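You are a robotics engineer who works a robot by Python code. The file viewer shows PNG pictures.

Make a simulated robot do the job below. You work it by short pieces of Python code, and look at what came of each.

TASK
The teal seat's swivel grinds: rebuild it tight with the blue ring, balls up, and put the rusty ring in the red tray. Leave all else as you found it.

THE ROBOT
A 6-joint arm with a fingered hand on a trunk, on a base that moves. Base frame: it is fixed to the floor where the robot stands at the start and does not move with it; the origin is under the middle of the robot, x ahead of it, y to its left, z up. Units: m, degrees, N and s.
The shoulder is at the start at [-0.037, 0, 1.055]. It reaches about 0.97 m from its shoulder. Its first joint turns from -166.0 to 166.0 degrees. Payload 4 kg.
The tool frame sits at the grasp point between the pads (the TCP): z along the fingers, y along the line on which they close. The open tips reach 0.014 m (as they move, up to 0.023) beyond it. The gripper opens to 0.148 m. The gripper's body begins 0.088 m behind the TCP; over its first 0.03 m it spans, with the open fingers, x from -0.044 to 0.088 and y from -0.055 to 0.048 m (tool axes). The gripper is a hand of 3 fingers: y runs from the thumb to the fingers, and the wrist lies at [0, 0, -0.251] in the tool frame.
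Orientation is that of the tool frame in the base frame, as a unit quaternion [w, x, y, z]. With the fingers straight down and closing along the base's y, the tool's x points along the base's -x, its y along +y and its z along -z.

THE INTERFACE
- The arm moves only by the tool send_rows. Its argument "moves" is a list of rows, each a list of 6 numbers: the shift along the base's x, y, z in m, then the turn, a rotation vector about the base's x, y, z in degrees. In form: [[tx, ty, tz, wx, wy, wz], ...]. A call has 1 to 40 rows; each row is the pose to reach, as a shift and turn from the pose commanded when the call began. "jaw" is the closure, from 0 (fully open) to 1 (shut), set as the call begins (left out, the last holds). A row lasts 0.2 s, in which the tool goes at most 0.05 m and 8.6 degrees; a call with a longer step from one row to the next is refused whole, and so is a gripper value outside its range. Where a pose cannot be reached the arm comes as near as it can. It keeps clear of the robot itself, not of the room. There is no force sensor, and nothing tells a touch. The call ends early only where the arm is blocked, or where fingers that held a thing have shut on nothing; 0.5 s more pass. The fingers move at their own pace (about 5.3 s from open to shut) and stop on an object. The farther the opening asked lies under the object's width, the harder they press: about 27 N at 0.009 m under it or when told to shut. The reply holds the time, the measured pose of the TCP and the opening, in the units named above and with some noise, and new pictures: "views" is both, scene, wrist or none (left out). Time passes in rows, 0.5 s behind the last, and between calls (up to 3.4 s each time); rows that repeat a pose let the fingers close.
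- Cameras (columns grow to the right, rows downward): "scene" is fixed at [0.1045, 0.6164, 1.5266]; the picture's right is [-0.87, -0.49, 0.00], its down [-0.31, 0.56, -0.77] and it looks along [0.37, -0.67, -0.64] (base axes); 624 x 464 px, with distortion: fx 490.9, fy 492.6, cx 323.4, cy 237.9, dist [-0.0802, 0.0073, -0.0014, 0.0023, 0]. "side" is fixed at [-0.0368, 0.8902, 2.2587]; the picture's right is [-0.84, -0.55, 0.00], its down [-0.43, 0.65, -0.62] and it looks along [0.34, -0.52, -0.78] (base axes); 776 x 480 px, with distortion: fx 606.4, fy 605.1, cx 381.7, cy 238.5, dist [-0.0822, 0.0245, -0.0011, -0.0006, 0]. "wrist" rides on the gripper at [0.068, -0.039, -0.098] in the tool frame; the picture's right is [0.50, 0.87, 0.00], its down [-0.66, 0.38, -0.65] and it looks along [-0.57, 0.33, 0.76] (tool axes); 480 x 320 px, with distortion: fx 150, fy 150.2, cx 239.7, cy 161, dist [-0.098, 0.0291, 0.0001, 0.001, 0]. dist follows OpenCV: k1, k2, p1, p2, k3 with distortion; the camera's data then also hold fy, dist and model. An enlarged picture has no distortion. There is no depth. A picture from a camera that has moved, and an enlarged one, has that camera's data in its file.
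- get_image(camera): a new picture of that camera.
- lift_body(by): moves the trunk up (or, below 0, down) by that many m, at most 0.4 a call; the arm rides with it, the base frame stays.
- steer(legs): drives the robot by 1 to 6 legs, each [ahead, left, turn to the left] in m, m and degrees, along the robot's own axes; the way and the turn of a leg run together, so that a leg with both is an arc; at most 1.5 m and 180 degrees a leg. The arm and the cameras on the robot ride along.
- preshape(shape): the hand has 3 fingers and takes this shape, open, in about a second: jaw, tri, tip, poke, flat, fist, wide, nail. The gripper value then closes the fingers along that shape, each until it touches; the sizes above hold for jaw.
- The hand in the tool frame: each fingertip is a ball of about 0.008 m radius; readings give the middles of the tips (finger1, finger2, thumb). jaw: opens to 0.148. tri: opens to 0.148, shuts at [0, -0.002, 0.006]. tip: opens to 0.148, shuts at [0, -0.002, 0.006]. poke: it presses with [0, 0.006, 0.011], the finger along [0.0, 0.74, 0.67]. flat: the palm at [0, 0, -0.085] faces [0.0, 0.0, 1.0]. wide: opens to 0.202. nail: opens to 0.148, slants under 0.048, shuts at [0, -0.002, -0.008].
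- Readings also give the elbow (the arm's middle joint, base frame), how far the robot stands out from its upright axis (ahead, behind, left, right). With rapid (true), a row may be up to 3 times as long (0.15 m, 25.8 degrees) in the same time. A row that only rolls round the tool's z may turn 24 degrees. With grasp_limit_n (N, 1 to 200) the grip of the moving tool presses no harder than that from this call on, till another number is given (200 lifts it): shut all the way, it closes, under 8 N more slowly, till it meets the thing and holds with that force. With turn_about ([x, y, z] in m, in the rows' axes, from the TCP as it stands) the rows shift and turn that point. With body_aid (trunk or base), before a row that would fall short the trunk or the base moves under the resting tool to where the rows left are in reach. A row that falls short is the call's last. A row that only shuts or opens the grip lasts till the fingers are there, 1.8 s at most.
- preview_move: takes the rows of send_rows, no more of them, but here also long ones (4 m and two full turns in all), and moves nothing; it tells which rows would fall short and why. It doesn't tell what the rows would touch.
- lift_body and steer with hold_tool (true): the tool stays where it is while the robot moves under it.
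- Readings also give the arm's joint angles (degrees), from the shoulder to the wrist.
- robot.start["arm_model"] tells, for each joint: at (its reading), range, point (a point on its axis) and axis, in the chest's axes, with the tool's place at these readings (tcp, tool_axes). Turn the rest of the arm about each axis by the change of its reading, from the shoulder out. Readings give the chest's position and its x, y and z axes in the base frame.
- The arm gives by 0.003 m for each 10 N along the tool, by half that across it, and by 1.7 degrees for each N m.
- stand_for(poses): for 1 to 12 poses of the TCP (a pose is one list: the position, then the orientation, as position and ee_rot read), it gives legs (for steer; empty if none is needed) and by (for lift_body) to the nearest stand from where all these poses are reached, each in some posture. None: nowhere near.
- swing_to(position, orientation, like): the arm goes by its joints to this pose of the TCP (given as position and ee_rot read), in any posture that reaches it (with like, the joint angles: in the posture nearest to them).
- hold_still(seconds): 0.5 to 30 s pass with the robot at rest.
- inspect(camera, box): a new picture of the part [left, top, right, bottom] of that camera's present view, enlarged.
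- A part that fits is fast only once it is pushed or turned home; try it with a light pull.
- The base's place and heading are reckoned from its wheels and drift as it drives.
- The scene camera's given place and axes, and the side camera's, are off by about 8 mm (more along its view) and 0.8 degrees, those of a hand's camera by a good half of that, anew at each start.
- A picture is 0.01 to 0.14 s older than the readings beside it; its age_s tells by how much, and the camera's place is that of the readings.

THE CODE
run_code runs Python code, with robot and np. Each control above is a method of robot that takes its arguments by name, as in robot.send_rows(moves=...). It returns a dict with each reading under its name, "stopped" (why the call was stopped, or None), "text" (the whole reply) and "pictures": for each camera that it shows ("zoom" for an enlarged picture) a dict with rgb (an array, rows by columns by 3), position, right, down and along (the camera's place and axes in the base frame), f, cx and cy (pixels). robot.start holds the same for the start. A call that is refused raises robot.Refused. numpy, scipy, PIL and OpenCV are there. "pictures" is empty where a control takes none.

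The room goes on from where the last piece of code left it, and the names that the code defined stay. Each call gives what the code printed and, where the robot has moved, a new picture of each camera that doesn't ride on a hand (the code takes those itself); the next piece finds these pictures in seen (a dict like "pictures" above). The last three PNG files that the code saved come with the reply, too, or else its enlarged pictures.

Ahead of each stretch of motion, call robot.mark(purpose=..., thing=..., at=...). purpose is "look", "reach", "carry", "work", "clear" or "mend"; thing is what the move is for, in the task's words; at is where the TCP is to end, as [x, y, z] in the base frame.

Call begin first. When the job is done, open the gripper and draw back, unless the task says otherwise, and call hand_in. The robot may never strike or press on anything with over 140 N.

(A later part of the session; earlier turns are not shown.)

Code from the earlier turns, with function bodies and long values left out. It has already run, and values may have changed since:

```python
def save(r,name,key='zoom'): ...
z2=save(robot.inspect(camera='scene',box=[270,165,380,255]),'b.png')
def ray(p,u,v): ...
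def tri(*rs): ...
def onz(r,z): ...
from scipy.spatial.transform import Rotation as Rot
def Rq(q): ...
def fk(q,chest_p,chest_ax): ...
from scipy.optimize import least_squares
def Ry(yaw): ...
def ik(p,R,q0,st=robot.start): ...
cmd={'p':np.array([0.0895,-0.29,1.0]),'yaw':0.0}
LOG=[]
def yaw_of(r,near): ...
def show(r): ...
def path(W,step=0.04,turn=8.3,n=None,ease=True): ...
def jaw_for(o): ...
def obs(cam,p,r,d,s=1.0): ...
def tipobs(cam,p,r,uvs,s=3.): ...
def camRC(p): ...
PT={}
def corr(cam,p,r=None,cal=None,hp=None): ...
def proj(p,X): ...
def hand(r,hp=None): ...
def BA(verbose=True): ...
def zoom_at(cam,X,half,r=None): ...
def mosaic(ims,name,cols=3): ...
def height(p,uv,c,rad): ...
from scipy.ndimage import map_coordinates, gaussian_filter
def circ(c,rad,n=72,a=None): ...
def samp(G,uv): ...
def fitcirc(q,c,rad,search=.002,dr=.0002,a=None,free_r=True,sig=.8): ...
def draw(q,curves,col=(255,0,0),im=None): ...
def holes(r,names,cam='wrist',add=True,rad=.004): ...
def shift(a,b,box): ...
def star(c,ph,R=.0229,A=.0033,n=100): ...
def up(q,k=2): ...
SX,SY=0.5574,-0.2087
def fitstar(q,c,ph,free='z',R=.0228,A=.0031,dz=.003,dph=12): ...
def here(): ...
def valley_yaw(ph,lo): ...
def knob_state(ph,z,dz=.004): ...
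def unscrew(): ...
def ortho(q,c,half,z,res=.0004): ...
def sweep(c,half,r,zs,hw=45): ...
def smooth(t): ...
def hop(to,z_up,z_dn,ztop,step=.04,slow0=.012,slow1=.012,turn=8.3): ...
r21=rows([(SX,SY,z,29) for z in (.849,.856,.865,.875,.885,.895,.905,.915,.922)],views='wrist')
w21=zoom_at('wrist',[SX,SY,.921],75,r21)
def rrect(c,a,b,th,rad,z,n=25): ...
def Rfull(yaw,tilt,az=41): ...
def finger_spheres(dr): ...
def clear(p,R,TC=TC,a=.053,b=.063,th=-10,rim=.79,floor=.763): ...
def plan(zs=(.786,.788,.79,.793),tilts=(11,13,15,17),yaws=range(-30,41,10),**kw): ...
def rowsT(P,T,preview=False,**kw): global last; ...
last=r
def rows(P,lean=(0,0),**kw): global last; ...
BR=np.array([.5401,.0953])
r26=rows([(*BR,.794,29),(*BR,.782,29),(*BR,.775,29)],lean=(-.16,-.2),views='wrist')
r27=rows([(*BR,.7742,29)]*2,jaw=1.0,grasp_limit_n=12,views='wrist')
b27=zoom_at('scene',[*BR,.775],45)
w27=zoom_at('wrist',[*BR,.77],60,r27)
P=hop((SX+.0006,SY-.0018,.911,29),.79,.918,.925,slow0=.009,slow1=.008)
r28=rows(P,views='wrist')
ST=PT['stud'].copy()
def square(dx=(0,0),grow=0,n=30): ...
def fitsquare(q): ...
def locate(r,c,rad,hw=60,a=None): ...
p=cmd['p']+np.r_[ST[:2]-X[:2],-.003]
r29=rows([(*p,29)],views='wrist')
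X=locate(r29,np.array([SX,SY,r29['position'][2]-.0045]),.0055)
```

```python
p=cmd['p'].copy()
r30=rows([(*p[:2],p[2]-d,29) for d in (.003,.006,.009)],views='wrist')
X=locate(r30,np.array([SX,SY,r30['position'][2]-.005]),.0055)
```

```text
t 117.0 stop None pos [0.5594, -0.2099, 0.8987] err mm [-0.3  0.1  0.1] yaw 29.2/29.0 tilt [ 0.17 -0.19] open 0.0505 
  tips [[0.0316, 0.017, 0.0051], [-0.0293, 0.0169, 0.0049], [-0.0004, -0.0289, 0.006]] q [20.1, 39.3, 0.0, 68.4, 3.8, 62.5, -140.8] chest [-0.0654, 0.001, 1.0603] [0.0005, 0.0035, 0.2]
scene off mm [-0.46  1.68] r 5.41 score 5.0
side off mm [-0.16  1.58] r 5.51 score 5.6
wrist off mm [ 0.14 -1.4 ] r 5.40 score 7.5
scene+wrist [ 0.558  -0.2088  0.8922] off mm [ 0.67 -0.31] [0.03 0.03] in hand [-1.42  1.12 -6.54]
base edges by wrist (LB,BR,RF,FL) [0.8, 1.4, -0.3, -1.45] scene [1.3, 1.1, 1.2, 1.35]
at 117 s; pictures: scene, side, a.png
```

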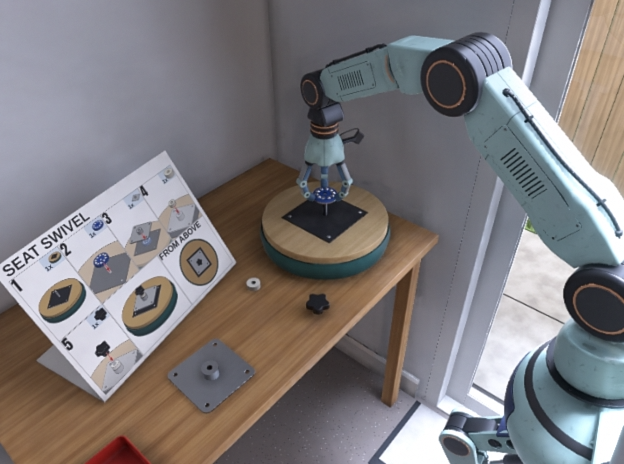

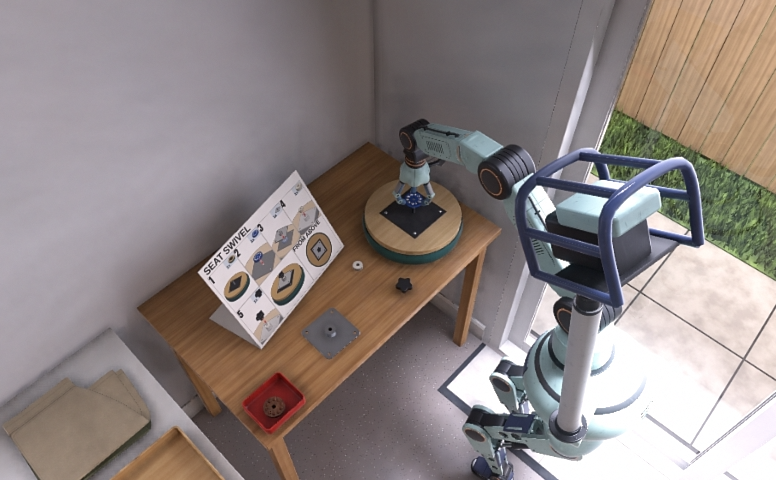

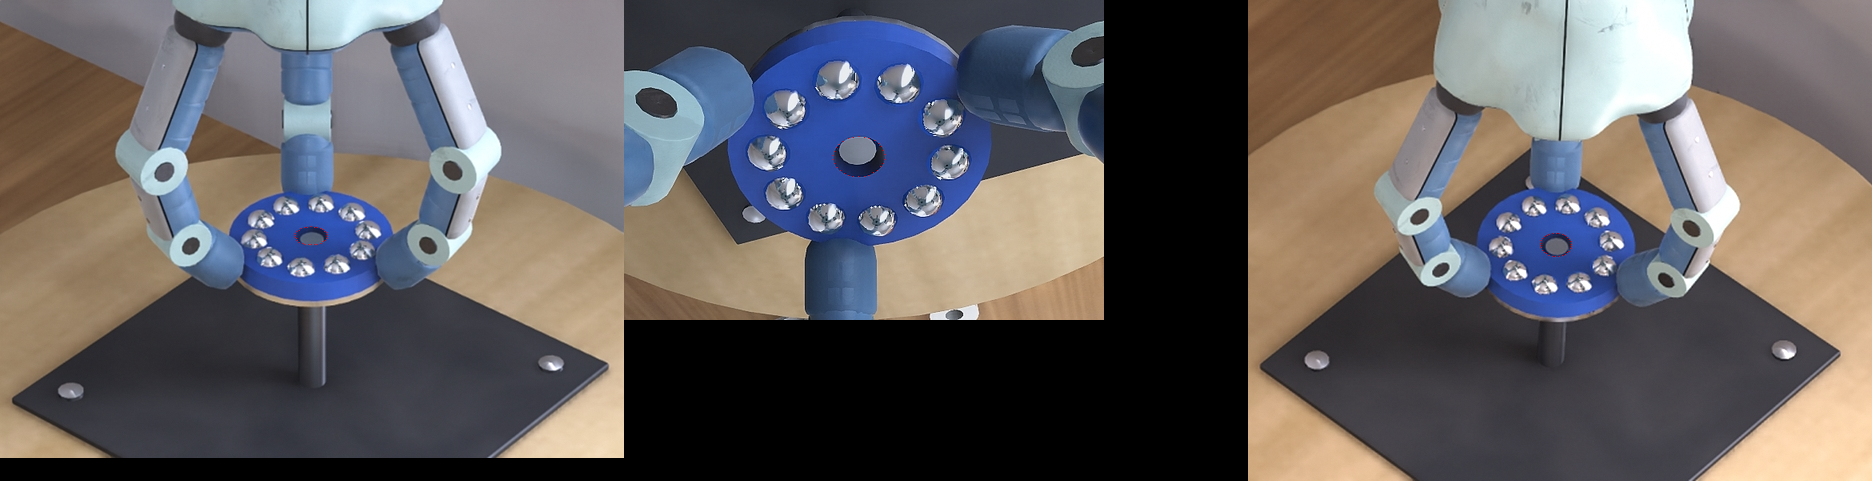

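```python
p=cmd['p'].copy()
r31=rows([(p[0],p[1]-.0003,z,29) for z in (.891,.881,.871,.861,.853,.848,.845)],views='wrist')
b31=zoom_at('scene',[SX,SY,.85],40)
assert r31['position'][2]<.8485
robot.mark(purpose='clear',thing='blue ring',at=[SX,SY,.915])
r32=rows(here(),jaw=jaw_for(.066),views='wrist')
b32=zoom_at('scene',[SX,SY,.85],40); w32=zoom_at('wrist',[SX,SY,.845],75,r32)
print(fitcirc(corr('scene',b32),[SX,SY,.840],.028))
PP=np.array([.550,.2495])
robot.mark(purpose='reach',thing='swivel plate, by its hub',at=[*PP,.7815])
P=hop((*PP,.7815,29),.914,.805,.935,slow0=.018,slow1=.013)
assert all(x[2]>.87 for x in P if x[1]<.03)
r33=rows(P,views='wrist')
w33=zoom_at('wrist',[*PP,.78],55,r33); print(fitcirc(corr('wrist',w33,r33),[*PP,.7815],.0055,search=.004))
mosaic([b31,b32,w33,zoom_at('side',[SX,SY,.85],35)],'a.png',2)
```

```text
t 118.8 stop None pos [0.56, -0.2094, 0.8464] err mm [0.3 0.9 1.4] yaw 29.2/29.0 tilt [ 0.17 -0.19] open 0.0505 
  tips [[0.0316, 0.017, 0.0051], [-0.0293, 0.0169, 0.0049], [-0.0004, -0.0289, 0.006]] q [19.9, 43.0, 0.0, 70.4, 3.9, 56.8, -140.9] chest [-0.0655, 0.0011, 1.0603] [0.0005, 0.0035, 0.2]
t 120.1 stop None pos [0.5602, -0.2093, 0.8469] err mm [0.5 1.  1.9] yaw 29.2/29.0 tilt [ 0.14 -0.08] open 0.0701 
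  tips [[0.041, 0.0224, 0.0068], [-0.0358, 0.0208, 0.0062], [0.0008, -0.0409, 0.0055]] q [19.9, 43.1, 0.0, 70.3, 4.0, 57.0, -141.0] chest [-0.0657, 0.0012, 1.0603] [0.0005, 0.0035, 0.2]
(array([ 0.5577, -0.2092,  0.84  ]), np.float64(0.028023365498189557), np.float64(5.441684973716265))
Traceback (most recent call last):
  File "code43", line 12, in <module>
    assert all(x[2]>.87 for x in P if x[1]<.03)
           ~~~^^^^^^^^^^^^^^^^^^^^^^^^^^^^^^^^^
AssertionError
at 120 s; pictures: scene, side, 203_zoom.png, 205_zoom.png, 206_zoom.png
```

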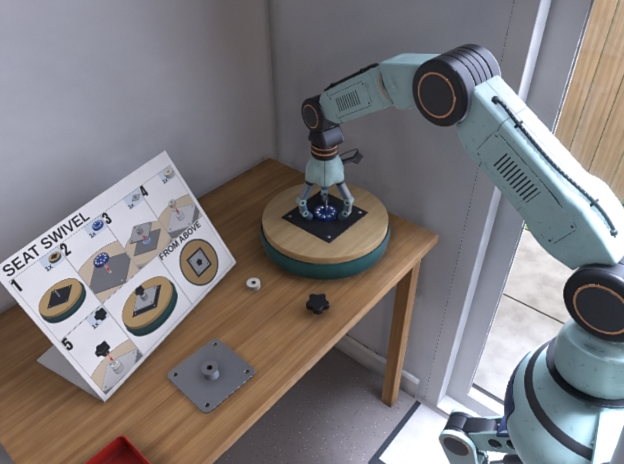

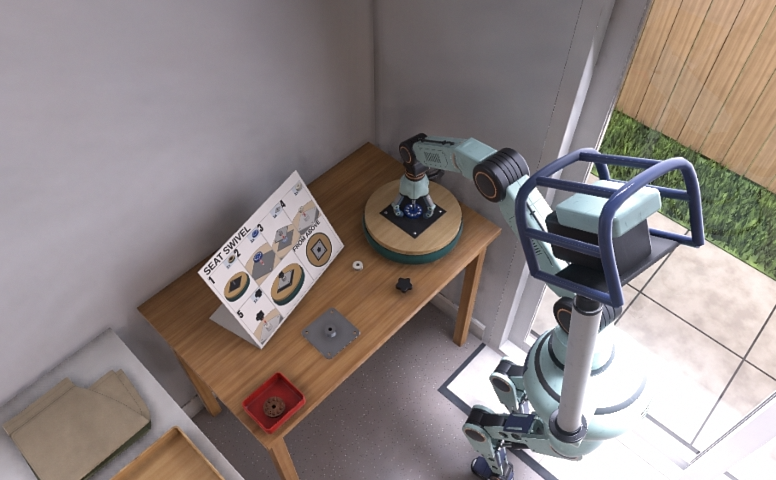

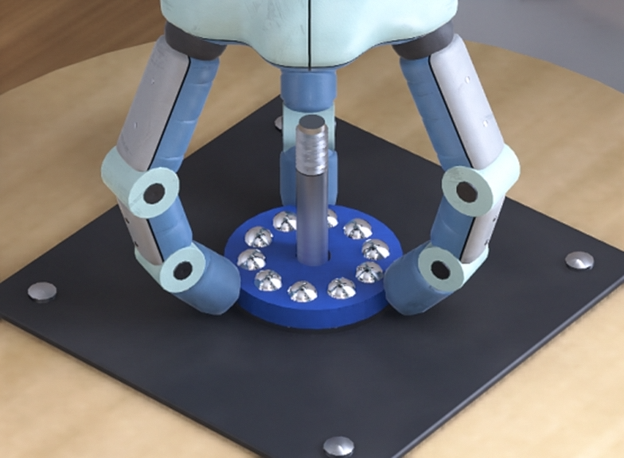

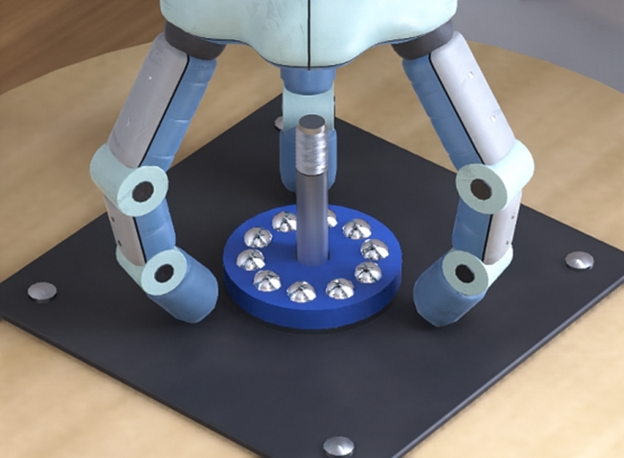

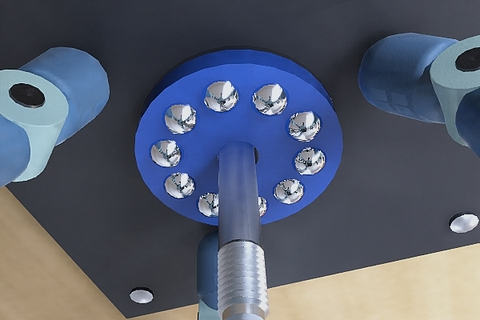

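```python
assert all(x[2]>.87 for x in P if -.2<x[1]<.03)
r33=rows(P,views='wrist')
w33=zoom_at('wrist',[*PP,.78],55,r33); c=fitcirc(corr('wrist',w33,r33),[*PP,.7815],.0055,search=.004); print(c)
assert np.abs(c[0][:2]-r33['position'][:2]).max()<.003
r34=rows(here(),jaw=1.0,grasp_limit_n=200,views='wrist')
w34=zoom_at('wrist',[*PP,.78],55,r34); b34=zoom_at('scene',[*PP,.775],65)
for z in(.781,.782,.783): print(fitcirc(corr('scene',b34),[*PP,z],.0055,search=.004),fitcirc(corr('wrist',w34,r34),[*PP,z],.0055,search=.004))
mosaic([b34,w34],'a.png',2)
```

```text
t 124.5 stop None pos [0.55, 0.2496, 0.7824] err mm [0.  0.1 0.9] yaw 29.2/29.0 tilt [ 0.17 -0.19] open 0.0664 
  tips [[0.036, 0.0198, 0.0059], [-0.0344, 0.0196, 0.0058], [0.0008, -0.0409, 0.0055]] q [-23.3, 49.8, 0.0, 68.7, -5.4, 52.3, -92.9] chest [-0.0654, 0.0011, 1.0603] [0.0005, 0.0035, 0.2]
(array([0.5506, 0.2504, 0.7815]), np.float64(0.005545140659328521), np.float64(10.31944720820939))
t 126.8 stop None pos [0.5499, 0.2496, 0.7821] err mm [-0.1  0.1  0.6] yaw 29.2/29.0 tilt [ 0.14 -0.08] open 0.0243 
  tips [[0.0177, 0.0099, 0.0059], [-0.0179, 0.0113, 0.0059], [-0.0002, -0.0178, 0.0053]] q [-23.3, 49.8, 0.0, 68.7, -5.4, 52.2, -93.0] chest [-0.0654, 0.0011, 1.0603] [0.0005, 0.0035, 0.2]
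(array([0.5501, 0.2494, 0.781 ]), np.float64(0.005424042777345904), np.float64(8.135929472296873)) (array([0.551 , 0.2515, 0.781 ]), np.float64(0.005622385735227165), np.float64(10.568846105301137))
(array([0.5495, 0.2498, 0.782 ]), np.float64(0.005416821651672215), np.float64(8.140890481490889)) (array([0.5506, 0.2508, 0.782 ]), np.float64(0.0055620262728590395), np.float64(10.608858431727652))
(array([0.5489, 0.2503, 0.783 ]), np.float64(0.005409510936427107), np.float64(8.145857515899477)) (array([0.5502, 0.25  , 0.783 ]), np.float64(0.005503448789130052), np.float64(10.64915588372002))
at 127 s; pictures: scene, side, a.png
```

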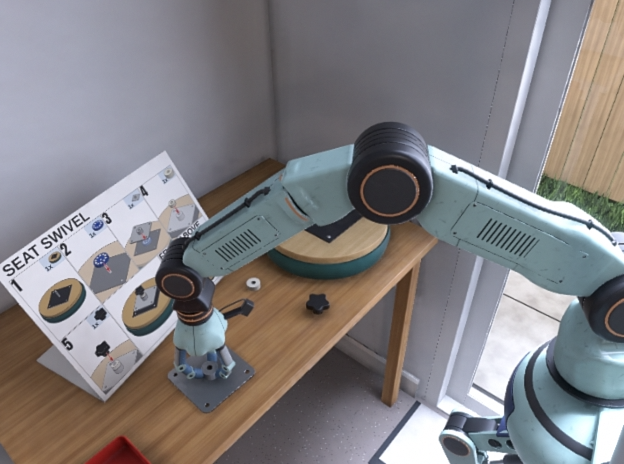

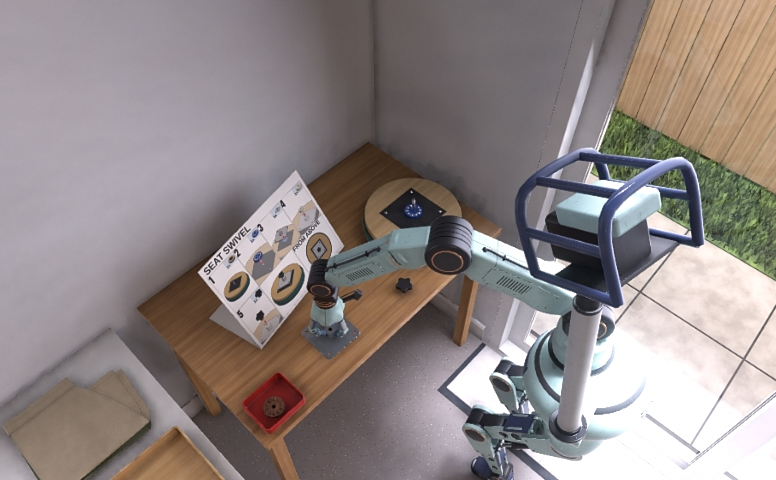

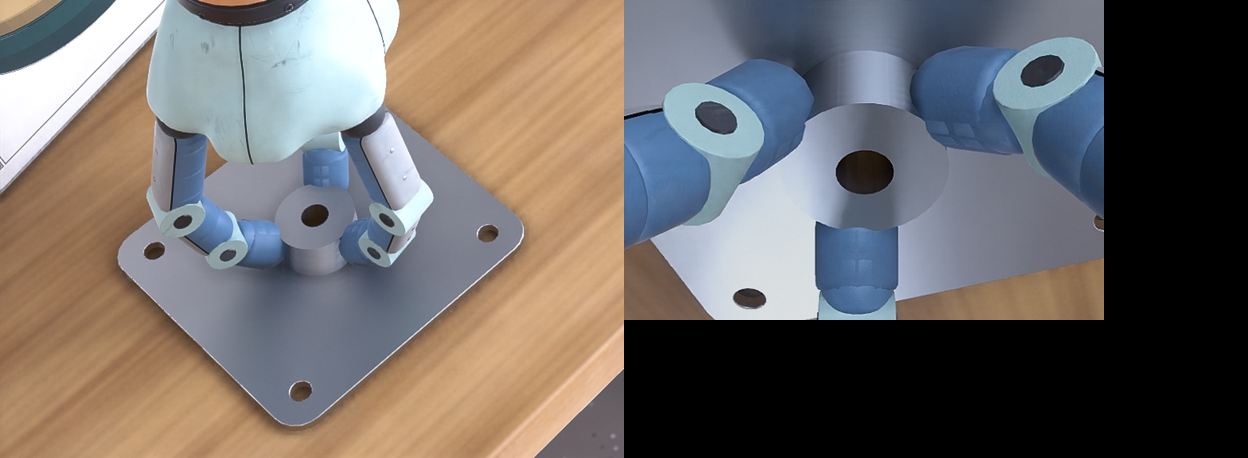

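```python
robot.mark(purpose='carry',thing='swivel plate, onto the stud',at=[SX,SY,.866])
P=hop((SX-.0003,SY-.0005,.918,28.8),.797,.926,.935,slow0=.010,slow1=.007); print(P)
assert all(x[2]>.875 for x in P if x[1]<.05) and all(x[2]>.922 for x in P if -.205<x[1]<-.11)
r35=rows(P,views='wrist')
X=locate(r35,np.array([SX,SY,r35['position'][2]]),.0055)
def plate_pose(r,X):
    out={}
    for cam in('scene','side'):
        q=corr(cam,zoom_at(cam,X-[0,0,.018],50))
        for k in 'LFR':
            c,rr,s=fitcirc(q,PT['hole'+k]+X-[*ST[:2],.8656],.0042,search=.004); out.setdefault(k,{})[cam]=(q['position'],(c-q['position'])/np.linalg.norm(c-q['position']))
            print(cam,k,np.round((c-PT['hole'+k])[:2]*1e3,2),round(s,1),end=' | ')
        print()
    for k in 'LBRF':
        c0=PT['hole'+k]+X-[*ST[:2],.8656]; q=corr('wrist',zoom_at('wrist',c0,40,r),r); c,rr,s=fitcirc(q,c0,.0042,search=.004); print('wrist',k,np.round((c-PT['hole'+k])[:2]*1e3,2),round(s,1),end=' | ')
    print()
plate_pose(r35,X)
```

```text
[[ 0.55    0.2495  0.7912 29.    ]
 [ 0.55    0.2494  0.8015 28.9999]
 [ 0.55    0.2467  0.8185 28.9988]
 [ 0.5502  0.2334  0.8459 28.993 ]
 [ 0.5507  0.2061  0.8729 28.9811]
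 [ 0.5512  0.1731  0.8928 28.9667]
 [ 0.5517  0.1375  0.9077 28.9512]
 [ 0.5523  0.1006  0.9191 28.9351]
 [ 0.5529  0.063   0.9278 28.9187]
 [ 0.5535  0.0249  0.9343 28.9021]
 [ 0.5541 -0.0134  0.939  28.8854]
 [ 0.5547 -0.0519  0.9421 28.8686]
 [ 0.5553 -0.0904  0.9436 28.8518]
 [ 0.5559 -0.129   0.9432 28.835 ]
 [ 0.5564 -0.1668  0.9405 28.8185]
 [ 0.5568 -0.1918  0.9362 28.8076]
 [ 0.557  -0.2051  0.9312 28.8018]
 [ 0.5571 -0.2092  0.9248 28.8   ]
 [ 0.5571 -0.2092  0.918  28.8   ]]
t 131.2 stop None pos [0.5582, -0.2084, 0.9169] err mm [ 1.1  0.8 -1.1] yaw 29.2/28.8 tilt [ 0.17 -0.19] open 0.0244 
  tips [[0.0173, 0.0103, 0.0052], [-0.018, 0.012, 0.0057], [0.0007, -0.0175, 0.0049]] q [20.3, 37.6, 0.0, 68.3, 3.7, 64.3, -140.8] chest [-0.0652, 0.001, 1.0603] [0.0005, 0.0035, 0.2]
scene off mm [-0.74  0.93] r 5.57 score 6.3
side off mm [-0.61  1.37] r 5.59 score 6.2
wrist off mm [ 0.42 -0.61] r 5.50 score 9.5
scene+wrist [ 0.5576 -0.2087  0.9162] off mm [ 0.3  -0.25] [0.4 0.4] in hand [-0.59 -0.32 -0.74]
base edges by wrist (LB,BR,RF,FL) [2.3, 2.4, None, None] scene [1.3, 1.0, 1.2, 1.35]
scene L [ 1.56 -2.58] 4.0 | scene F [2.26 4.44] 5.0 | scene R [-2.17  3.17] 4.6 | 
side L [ 1.56 -2.06] 4.4 | side F [1.96 4.35] 5.5 | side R [-1.89  3.43] 5.0 | 
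wrist L [ 2.84 -3.53] 8.6 | wrist B [ 0.51 -2.87] 7.1 | wrist R [-1.43  1.52] 10.5 | wrist F [0.61 0.65] 4.0 |
at 131 s; pictures: scene, side, a.png
```

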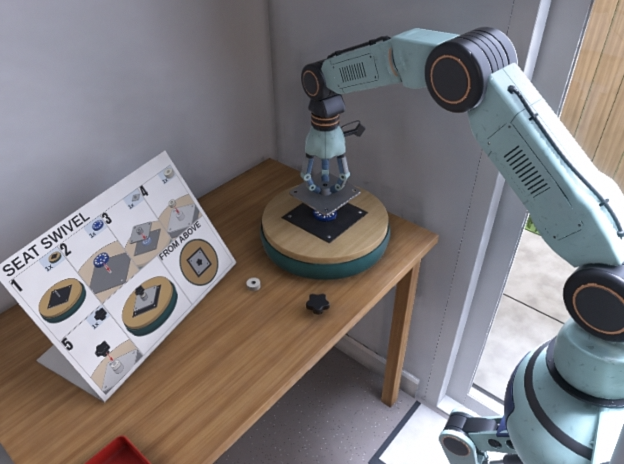

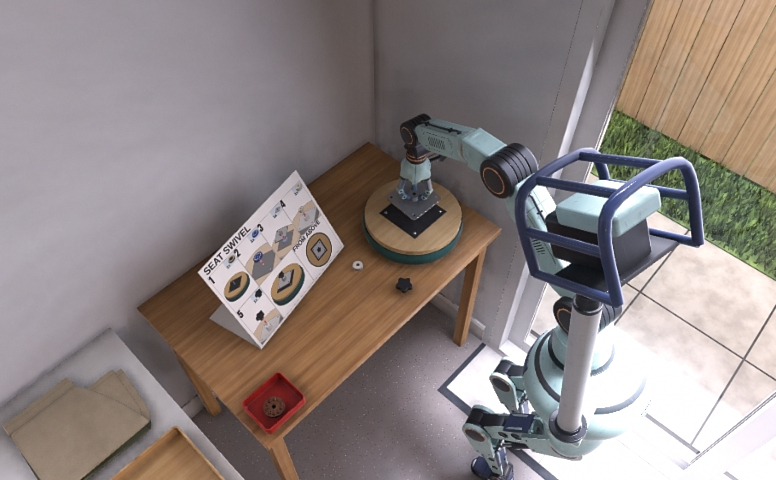

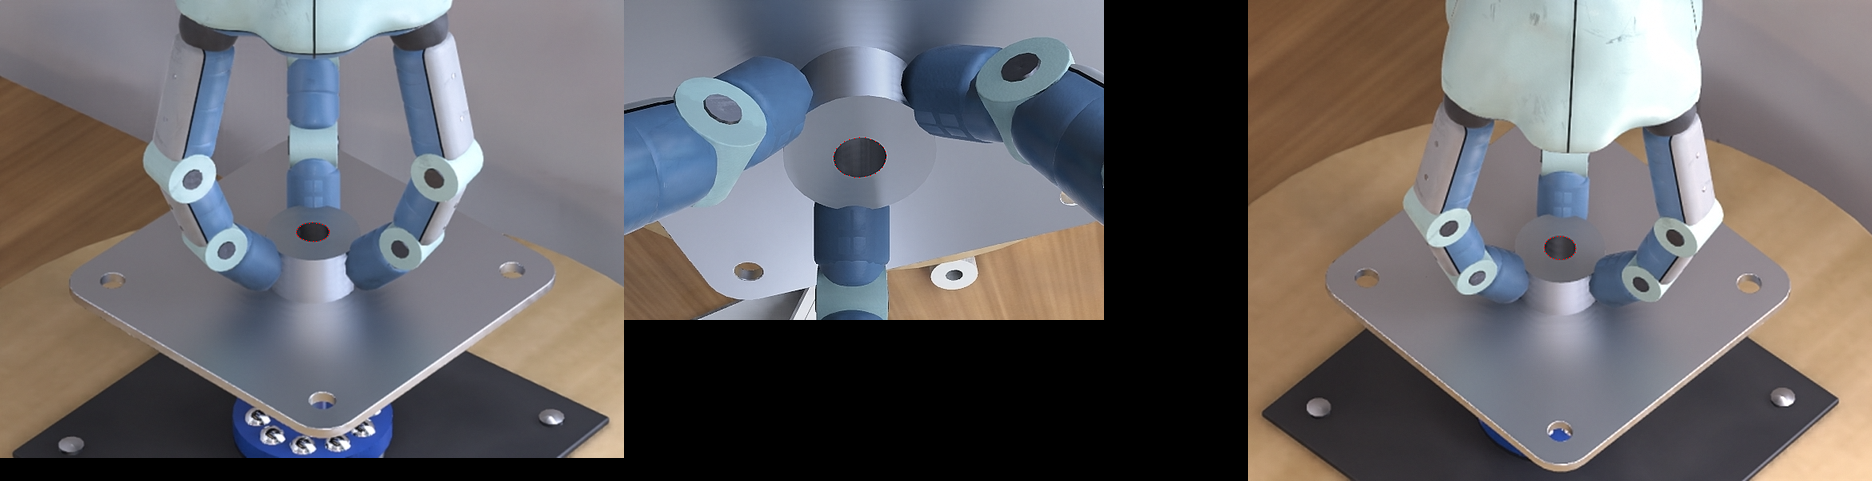

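```python
PM={k:PT['hole'+k]-np.r_[ST[:2],.8656] for k in 'LBRF'}; PM['hub']=np.zeros(3)
def plate6(r,X):
    ob=[]
    for cam in('scene','side','wrist'):
        if cam!='wrist': q=corr(cam,zoom_at(cam,X-[0,0,.018],50))
        for k in (['L','F','R','hub'] if cam!='wrist' else ['L','B','R','hub']):
            if cam=='wrist': q=corr('wrist',zoom_at('wrist',X+PM[k],40,r),r)
            c,rr,s=fitcirc(q,X+PM[k],.0055 if k=='hub' else .0042,search=.005); ob.append((cam,k,q['position'],(c-q['position'])/np.linalg.norm(c-q['position'])))
    def f(x):
        R=Rot.from_rotvec(x[3:6]).as_matrix(); e=[]
        for cam,k,o,d in ob: e.append(np.cross(X+x[:3]+R@PM[k]-o-(x[6:] if cam=='wrist' else 0),d)/.00015)
        return np.r_[np.concatenate(e),x[6:]/.0008]
    s=least_squares(f,np.zeros(9),x_scale=1e-3,loss='soft_l1'); x=s.x; R=Rot.from_rotvec(x[3:6]).as_matrix()
    B=X+x[:3]+R@[0,0,-.0215]; print('top',X+x[:3],'rot',np.degrees(x[3:6]),'bottom off mm',(B-ST)*1e3,'wrist shift',x[6:]*1e3,'res',np.round(np.linalg.norm(s.fun[:-3].reshape(-1,3),axis=1),1)); return B,np.degrees(x[3:6])
B,rot=plate6(r35,X)
```

```text
top [ 0.5565 -0.2069  0.9168] rot [-1.9716 -1.2181 -2.7957] bottom off mm [-0.3725  0.855   4.2457] wrist shift [-1.0258  2.4884 -0.3596] res [1.7 0.7 2.  3.  0.9 2.6 1.5 2.5 1.7 0.9 0.5 1.1]
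at 131 s; pictures: 230_zoom.png, 231_zoom.png, 232_zoom.png
```

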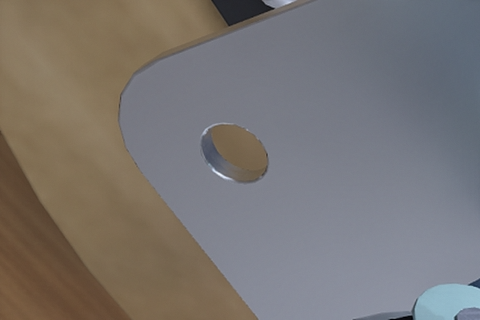

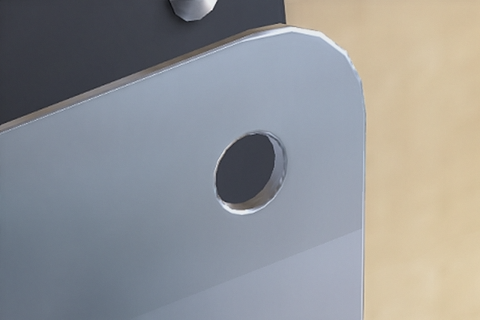

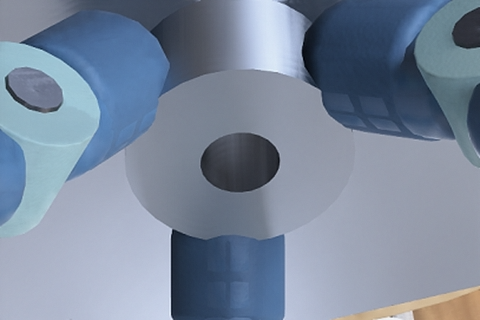

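```python
p=cmd['p']+[.0006,-.0011,0]
r36=rows([(*p[:2],.9162,31.3),(*p[:2],.9148,31.3)],lean=(1.6,1.0),views='wrist')
X=locate(r36,np.array([SX,SY,r36['position'][2]]),.0055); B,rot=plate6(r36,X)
```

```text
t 131.9 stop None pos [0.5587, -0.2108, 0.914] err mm [ 1.  -0.5 -0.8] yaw 31.6/31.3 tilt [-0.63  1.37] open 0.0244 
  tips [[0.0173, 0.0103, 0.0052], [-0.018, 0.012, 0.0057], [0.0007, -0.0175, 0.0049]] q [20.8, 39.0, 0.0, 66.2, 5.0, 66.5, -144.0] chest [-0.0653, 0.001, 1.0603] [0.0005, 0.0035, 0.2]
scene off mm [0.15 0.18] r 5.49 score 6.7
side off mm [0.09 0.72] r 5.50 score 6.6
wrist off mm [-0.48 -0.42] r 5.47 score 10.3
scene+wrist [ 0.5573 -0.2085  0.9137] off mm [-0.04 -0.04] [0.33 0.33] in hand [-1.43  2.29 -0.27]
base edges by wrist (LB,BR,RF,FL) [0.6, 1.3, None, None] scene [1.3, 1.0, 1.2, 1.35]
top [ 0.5573 -0.2074  0.9139] rot [-0.5686 -0.3378 -0.8664] bottom off mm [0.1002 0.8316 1.3811] wrist shift [0.2975 1.0929 0.5099] res [1.4 0.9 2.2 3.4 0.9 1.6 1.8 2.5 1.7 0.5 0.7 1.1]
at 132 s; pictures: scene, side, a.png
```

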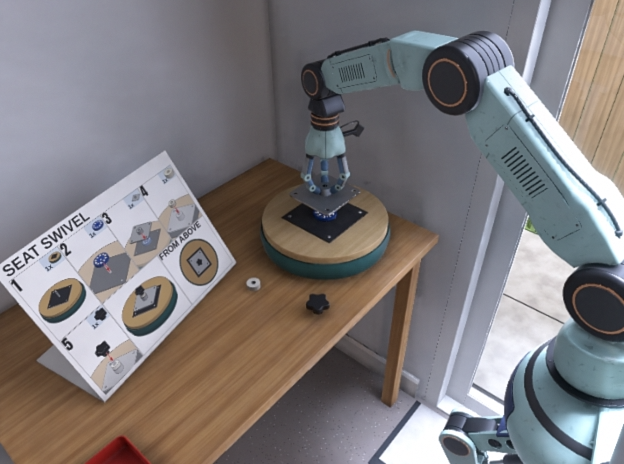

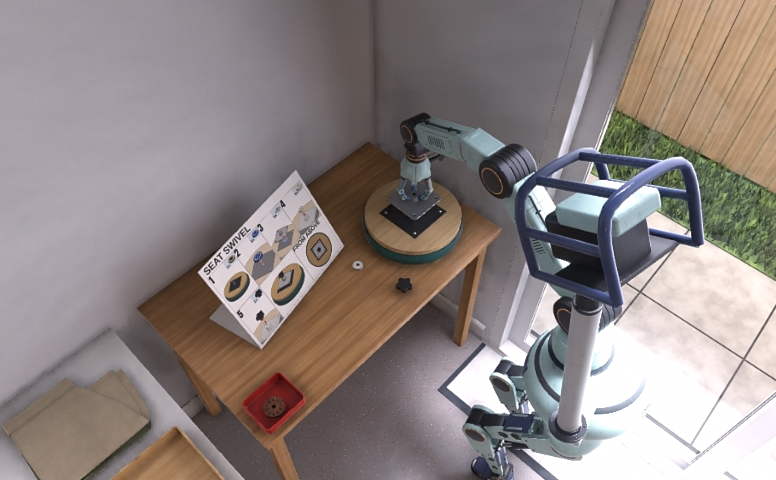

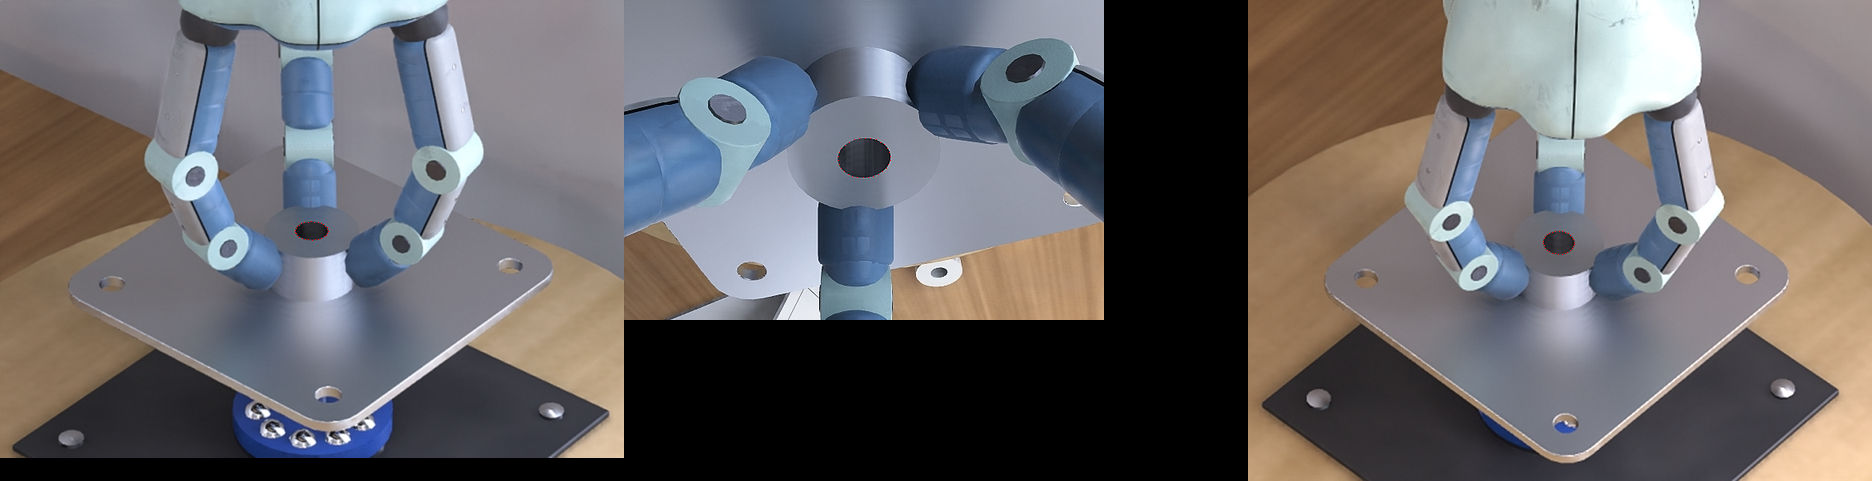

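```python
p=cmd['p']+[0,-.0004,0]
r37=rows([(*p[:2],z,31.8) for z in(.912,.909,.906)],views='wrist')
X=locate(r37,np.array([SX,SY,r37['position'][2]]),.0055)
assert X[2]<.9085
r38=rows([(*p[:2],z,31.8) for z in(.899,.890,.881,.873,.868,.8648)],views='wrist')
b38=zoom_at('scene',[SX,SY,.855],45); w38=zoom_at('wrist',[SX,SY,.865],55,r38)
print([ (fitcirc(corr('scene',b38),PT['hole'+k],.0042,search=.004)[0]-PT['hole'+k])*1e3 for k in 'LFR'])
mosaic([b38,w38],'a.png')
```

```text
t 132.8 stop None pos [0.5588, -0.2103, 0.9047] err mm [ 1.1  0.4 -1.3] yaw 31.9/31.8 tilt [-0.88  1.42] open 0.0244 
  tips [[0.0173, 0.0103, 0.0052], [-0.018, 0.012, 0.0057], [0.0007, -0.0175, 0.0049]] q [20.8, 39.7, 0.0, 66.4, 5.0, 65.7, -144.6] chest [-0.0651, 0.0009, 1.0603] [0.0005, 0.0035, 0.2]
scene off mm [ 0.63 -2.17] r 5.48 score 6.8
side off mm [ 0.27 -0.95] r 5.50 score 7.0
wrist off mm [ 0.53 -0.27] r 5.53 score 11.0
scene+wrist [ 0.5574 -0.2095  0.9056] off mm [ 0.11 -1.04] [0.1 0.1] in hand [-1.38  0.79  0.89]
base edges by wrist (LB,BR,RF,FL) [1.3, 0.9, None, None] scene [1.3, 1.0, 1.2, 1.35]
t 134.2 stop None pos [0.5586, -0.2109, 0.8649] err mm [ 0.9 -0.2  0.1] yaw 31.9/31.8 tilt [-0.63  1.37] open 0.0244 
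  tips [[0.0173, 0.0103, 0.0052], [-0.018, 0.012, 0.0057], [0.0007, -0.0175, 0.0049]] q [20.5, 42.3, 0.0, 68.2, 5.2, 61.2, -144.8] chest [-0.0654, 0.0011, 1.0604] [0.0005, 0.0035, 0.2]
[array([ 0.5613, -0.4723,  0.    ]), array([0.7125, 0.4707, 0.    ]), array([0.2486, 0.3652, 0.    ])]
at 134 s; pictures: scene, side, a.png
```

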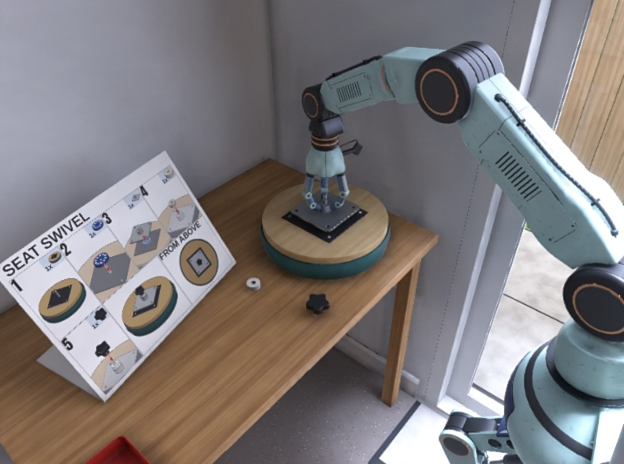

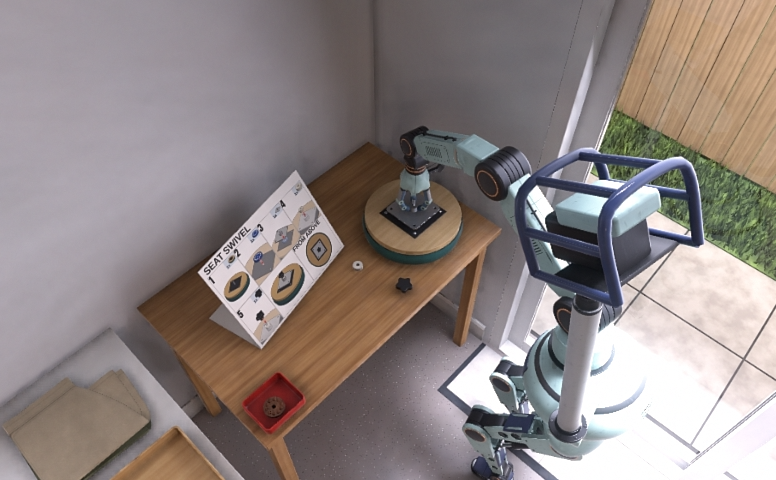

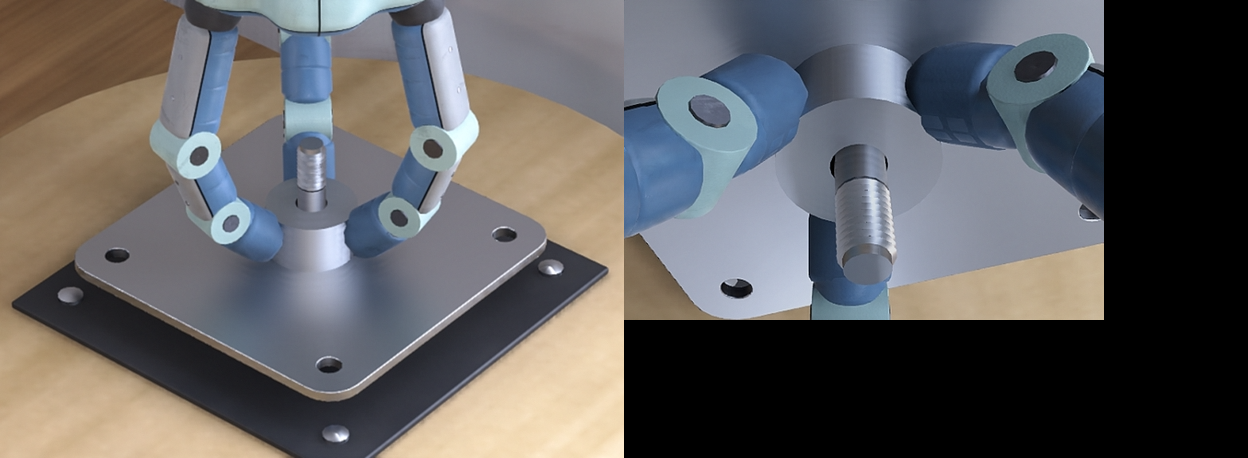

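```python
robot.mark(purpose='clear',thing='swivel plate',at=[SX,SY,.914])
r39=rows(here(),jaw=jaw_for(.05))
SP=np.array([.6138,.019])
robot.mark(purpose='reach',thing='white spacer',at=[*SP,.775])
P=hop((*SP,.7752,28.8),.914,.797,.922,slow0=.017,slow1=.011)
assert all(x[2]>.868 for x in P if .01<np.hypot(x[0]-SX,x[1]-SY)<.2)
r40=rows(P,lean=(-1.45,-.85),views='wrist')
w40=zoom_at('wrist',[*SP,.772],55,r40); b40=zoom_at('scene',[*SP,.772],35)
c=fitcirc(corr('wrist',w40,r40),[*SP,.7726],.015,search=.004); print(c,fitcirc(corr('scene',b40),[*SP,.7726],.015,search=.004))
assert np.abs(c[0][:2]-r40['position'][:2]).max()<.003
r41=rows([(*SP,.7742,28.8)]*2,jaw=1.0,grasp_limit_n=12,views='wrist')
w41=zoom_at('wrist',[*SP,.772],55,r41); b41=zoom_at('scene',[*SP,.772],35)
print(fitcirc(corr('wrist',w41,r41),[*SP,.7726],.0055,search=.004),fitcirc(corr('scene',b41),[*SP,.7726],.0055,search=.004))
mosaic([b41,w41],'a.png')
```

```text
t 135.4 stop None pos [0.5585, -0.2102, 0.8652] err mm [0.8 0.5 0.4] yaw 31.9/31.8 tilt [-0.63  1.37] open 0.0511 
  tips [[0.0291, 0.0165, 0.0057], [-0.0286, 0.0168, 0.0056], [0.0006, -0.0328, 0.0054]] q [20.5, 42.5, 0.0, 68.1, 5.2, 61.1, -144.8] chest [-0.0655, 0.0011, 1.0603] [0.0005, 0.0035, 0.2]
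t 138.8 stop None pos [0.6139, 0.0204, 0.7752] err mm [0.1 1.4 0. ] yaw 29.1/28.8 tilt [ 0.36 -0.02] open 0.0508 
  tips [[0.029, 0.016, 0.006], [-0.0286, 0.0168, 0.0056], [0.0006, -0.0328, 0.0054]] q [-1.8, 51.6, 0.0, 64.3, -0.4, 53.6, -117.1] chest [-0.0655, 0.0011, 1.0603] [0.0005, 0.0035, 0.2]
(array([0.6142, 0.0194, 0.7726]), np.float64(0.01495831808086459), np.float64(11.51574740598453)) (array([0.6139, 0.0188, 0.7726]), np.float64(0.01500148501416662), np.float64(9.951212611430268))
t 139.7 stop None pos [0.6136, 0.0201, 0.7749] err mm [-0.2  1.1  0.7] yaw 29.1/28.8 tilt [0.22 0.06] open 0.034 
  tips [[0.0229, 0.0133, 0.0065], [-0.022, 0.013, 0.006], [-0.0002, -0.0233, 0.0061]] q [-1.8, 51.7, 0.0, 64.2, -0.4, 53.7, -117.1] chest [-0.0657, 0.0011, 1.0603] [0.0005, 0.0035, 0.2]
(array([0.6134, 0.0203, 0.7726]), np.float64(0.005487070379513395), np.float64(11.835063397407996)) (array([0.6134, 0.0197, 0.7726]), np.float64(0.005454490246849099), np.float64(9.955979984962308))
at 140 s; pictures: scene, side, a.png
```

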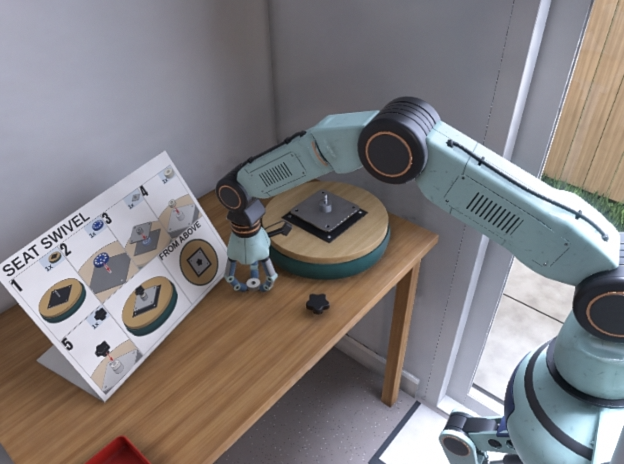

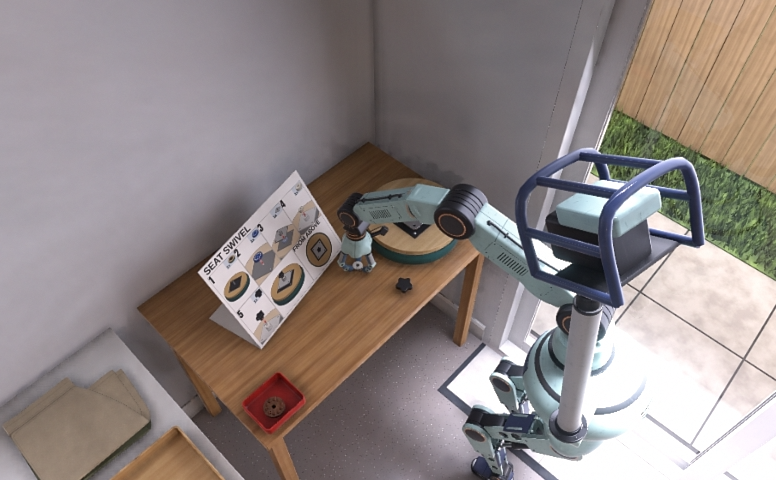

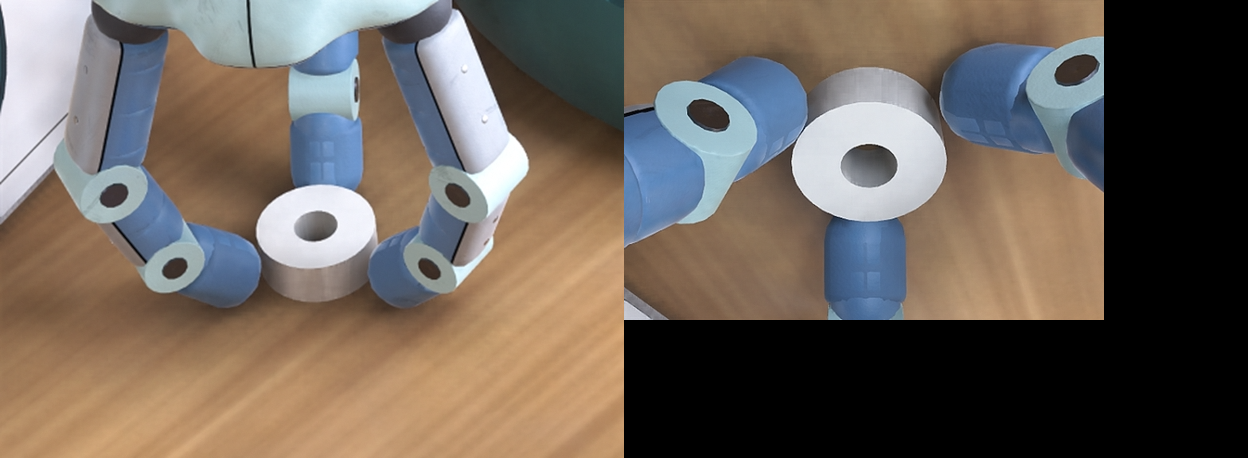

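```python
r42=rows(here(),jaw=1.0,views='wrist')
w42=zoom_at('wrist',[*SP,.772],55,r42); b42=zoom_at('scene',[*SP,.772],35)
print(fitcirc(corr('wrist',w42,r42),[*SP,.7726],.0055,search=.004),fitcirc(corr('scene',b42),[*SP,.7726],.0055,search=.004))
sp=zoom_at('scene',[SX,SY,.855],45)
HN={k:fitcirc(corr('scene',sp),PT['hole'+k],.0042,search=.004)[0] for k in 'LBRF'}; print({k:(HN[k]-PT['hole'+k])*1e3 for k in HN})
mosaic([b42,w42,sp],'a.png')
```

```text
t 140.5 stop None pos [0.6135, 0.0196, 0.7744] err mm [-0.3  0.6  0.2] yaw 29.1/28.8 tilt [ 0.25 -0.05] open 0.025 
  tips [[0.0186, 0.0106, 0.0053], [-0.0172, 0.0095, 0.0049], [0.0001, -0.018, 0.0059]] q [-1.8, 51.7, 0.0, 64.2, -0.4, 53.6, -117.1] chest [-0.0656, 0.0011, 1.0603] [0.0005, 0.0035, 0.2]
(array([0.6132, 0.02  , 0.7726]), np.float64(0.005453438643463436), np.float64(11.992286947403215)) (array([0.6124, 0.0207, 0.7726]), np.float64(0.005461756739968413), np.float64(9.912952396084997))
{'L': array([ 0.4058, -0.4628,  0.    ]), 'B': array([ 0.2669, -0.8906,  0.    ]), 'R': array([0.2651, 0.3876, 0.    ]), 'F': array([0.7147, 0.4101, 0.    ])}
at 141 s; pictures: scene, side, a.png
```

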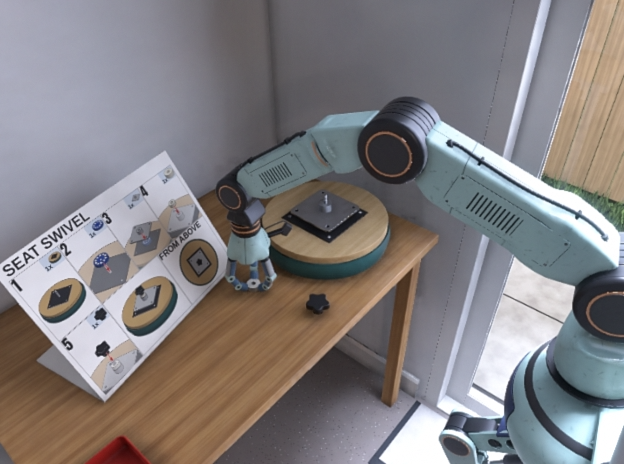

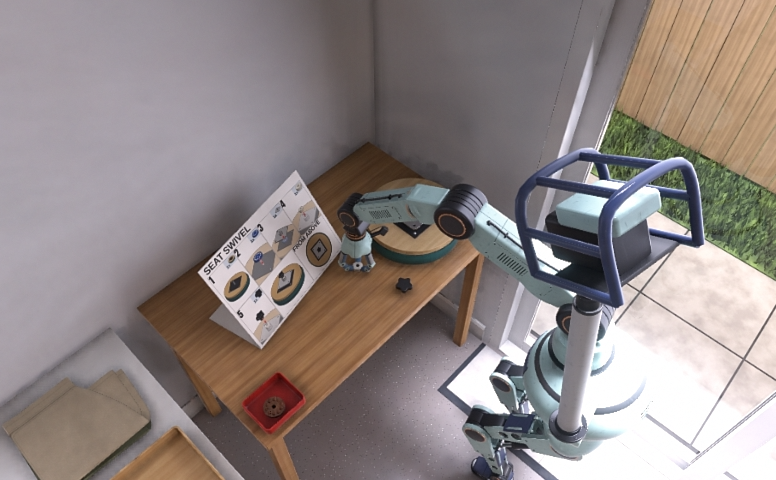

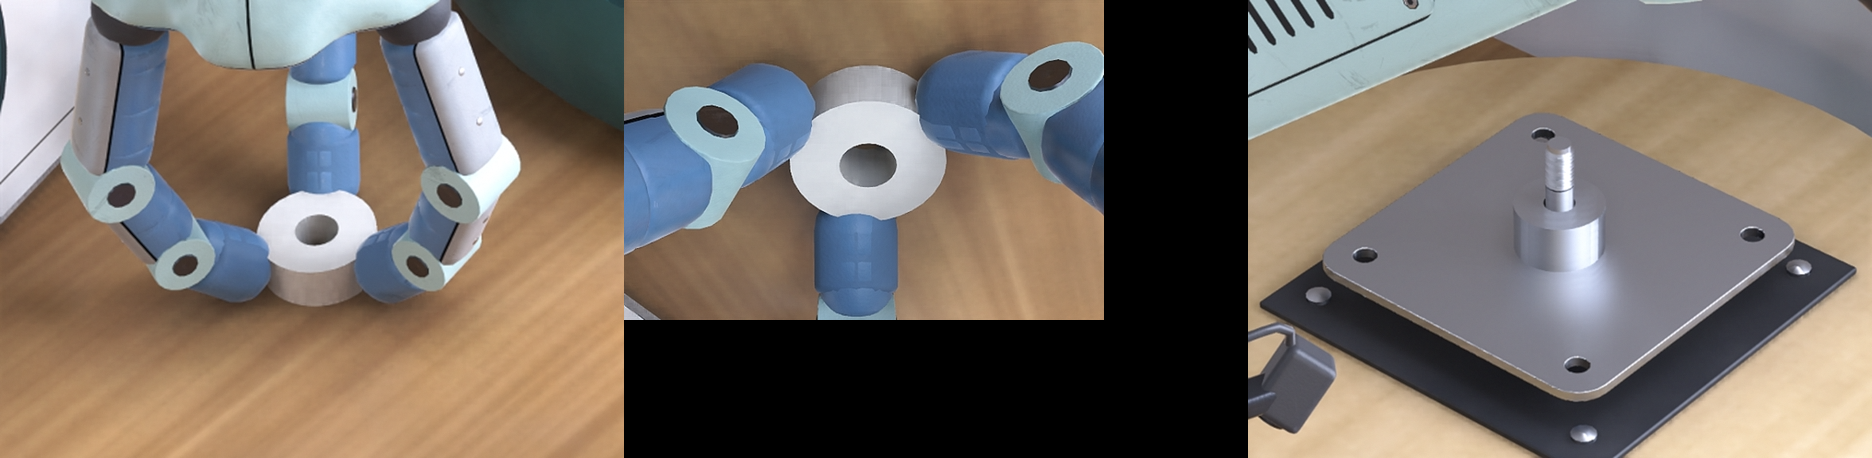

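```python
robot.mark(purpose='carry',thing='white spacer, onto the stud',at=[SX,SY,.880])
P=hop((SX-.0002,SY-.001,.9095,28.8),.788,.918,.92,slow0=.009,slow1=.007)
assert all(x[2]>.868 for x in P if np.hypot(x[0]-SX,x[1]-SY)<.2)
r43=rows(P,views='wrist')
def wrist_shift(r,keys='LBRF'):
    A=np.zeros((3,3));b=np.zeros(3);rs=[]
    for k in keys:
        q=corr('wrist',zoom_at('wrist',HN[k],40,r),r); c,rr,s=fitcirc(q,HN[k],.0042,search=.003); print(' ',k,np.round((c-HN[k])[:2]*1e3,2),round(s,1),end='')
        if s>9: d=c-q['position']; d/=np.linalg.norm(d); M=np.eye(3)-np.outer(d,d); A+=M; b+=M@(HN[k]-q['position'])
    x=np.linalg.solve(A+.03*np.eye(3),b); print(' shift',x*1e3); return x
def locate2(r,c,rad,hw=55):
    sh=wrist_shift(r); rs={}; ims=[]
    for k,p in {'scene':zoom_at('scene',c,35),'side':zoom_at('side',c,35),'wrist':zoom_at('wrist',c,hw,r)}.items():
        q=corr(k,p,r)
        if k=='wrist': q['position']=q['position']+sh
        cc,rr,s=fitcirc(q,c,rad,search=.0035); rs[k]=(q['position'],(cc-q['position'])/np.linalg.norm(cc-q['position'])); print(k,'off mm',np.round((cc-ST)[:2]*1e3,2),'r %.2f'%(rr*1e3),'score %.1f'%s); ims.append(q)
    X,e=tri(rs['scene'],rs['wrist']); print('scene+wrist',X,'off mm',np.round((X-ST)[:2]*1e3,2),np.round(np.array(e)*1e3,2),'in hand',np.round((X-r['position'])*1e3,2))
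    ims=[draw(q,[circ(X,.0055,20),circ(X,.015,40),circ(X-[0,0,.0124],.015,40)]) for q in ims]
    mosaic([ims[0],ims[2],ims[1][:,76:700]],'a.png'); return X
X=locate2(r43,np.array([SX,SY,r43['position'][2]-.002]),.0055)
```

```text
t 143.7 stop None pos [0.5579, -0.2091, 0.9095] err mm [0.7 0.6 0. ] yaw 29.2/28.8 tilt [ 0.36 -0.02] open 0.0253 
  tips [[0.0186, 0.0106, 0.0053], [-0.0172, 0.0095, 0.0049], [-0.0003, -0.0167, 0.0044]] q [20.3, 38.1, 0.0, 68.8, 4.0, 63.3, -141.0] chest [-0.0655, 0.0011, 1.0603] [0.0005, 0.0035, 0.2]
  L [ 0.96 -1.63] 10.8  B [ 1.09 -1.27] 10.8  R [ 0.81 -1.79] 13.4  F [-1.49 -1.99] 3.2 shift [-0.919   1.5562 -0.0571]
scene off mm [-1.46  0.74] r 5.43 score 7.6
side off mm [-1.14  0.48] r 5.45 score 8.6
wrist off mm [-1.02 -0.09] r 5.51 score 9.2
scene+wrist [ 0.5563 -0.2083  0.9071] off mm [-1.    0.15] [0.14 0.14] in hand [-1.59  0.78 -2.41]
at 144 s; pictures: scene, side, a.png
```

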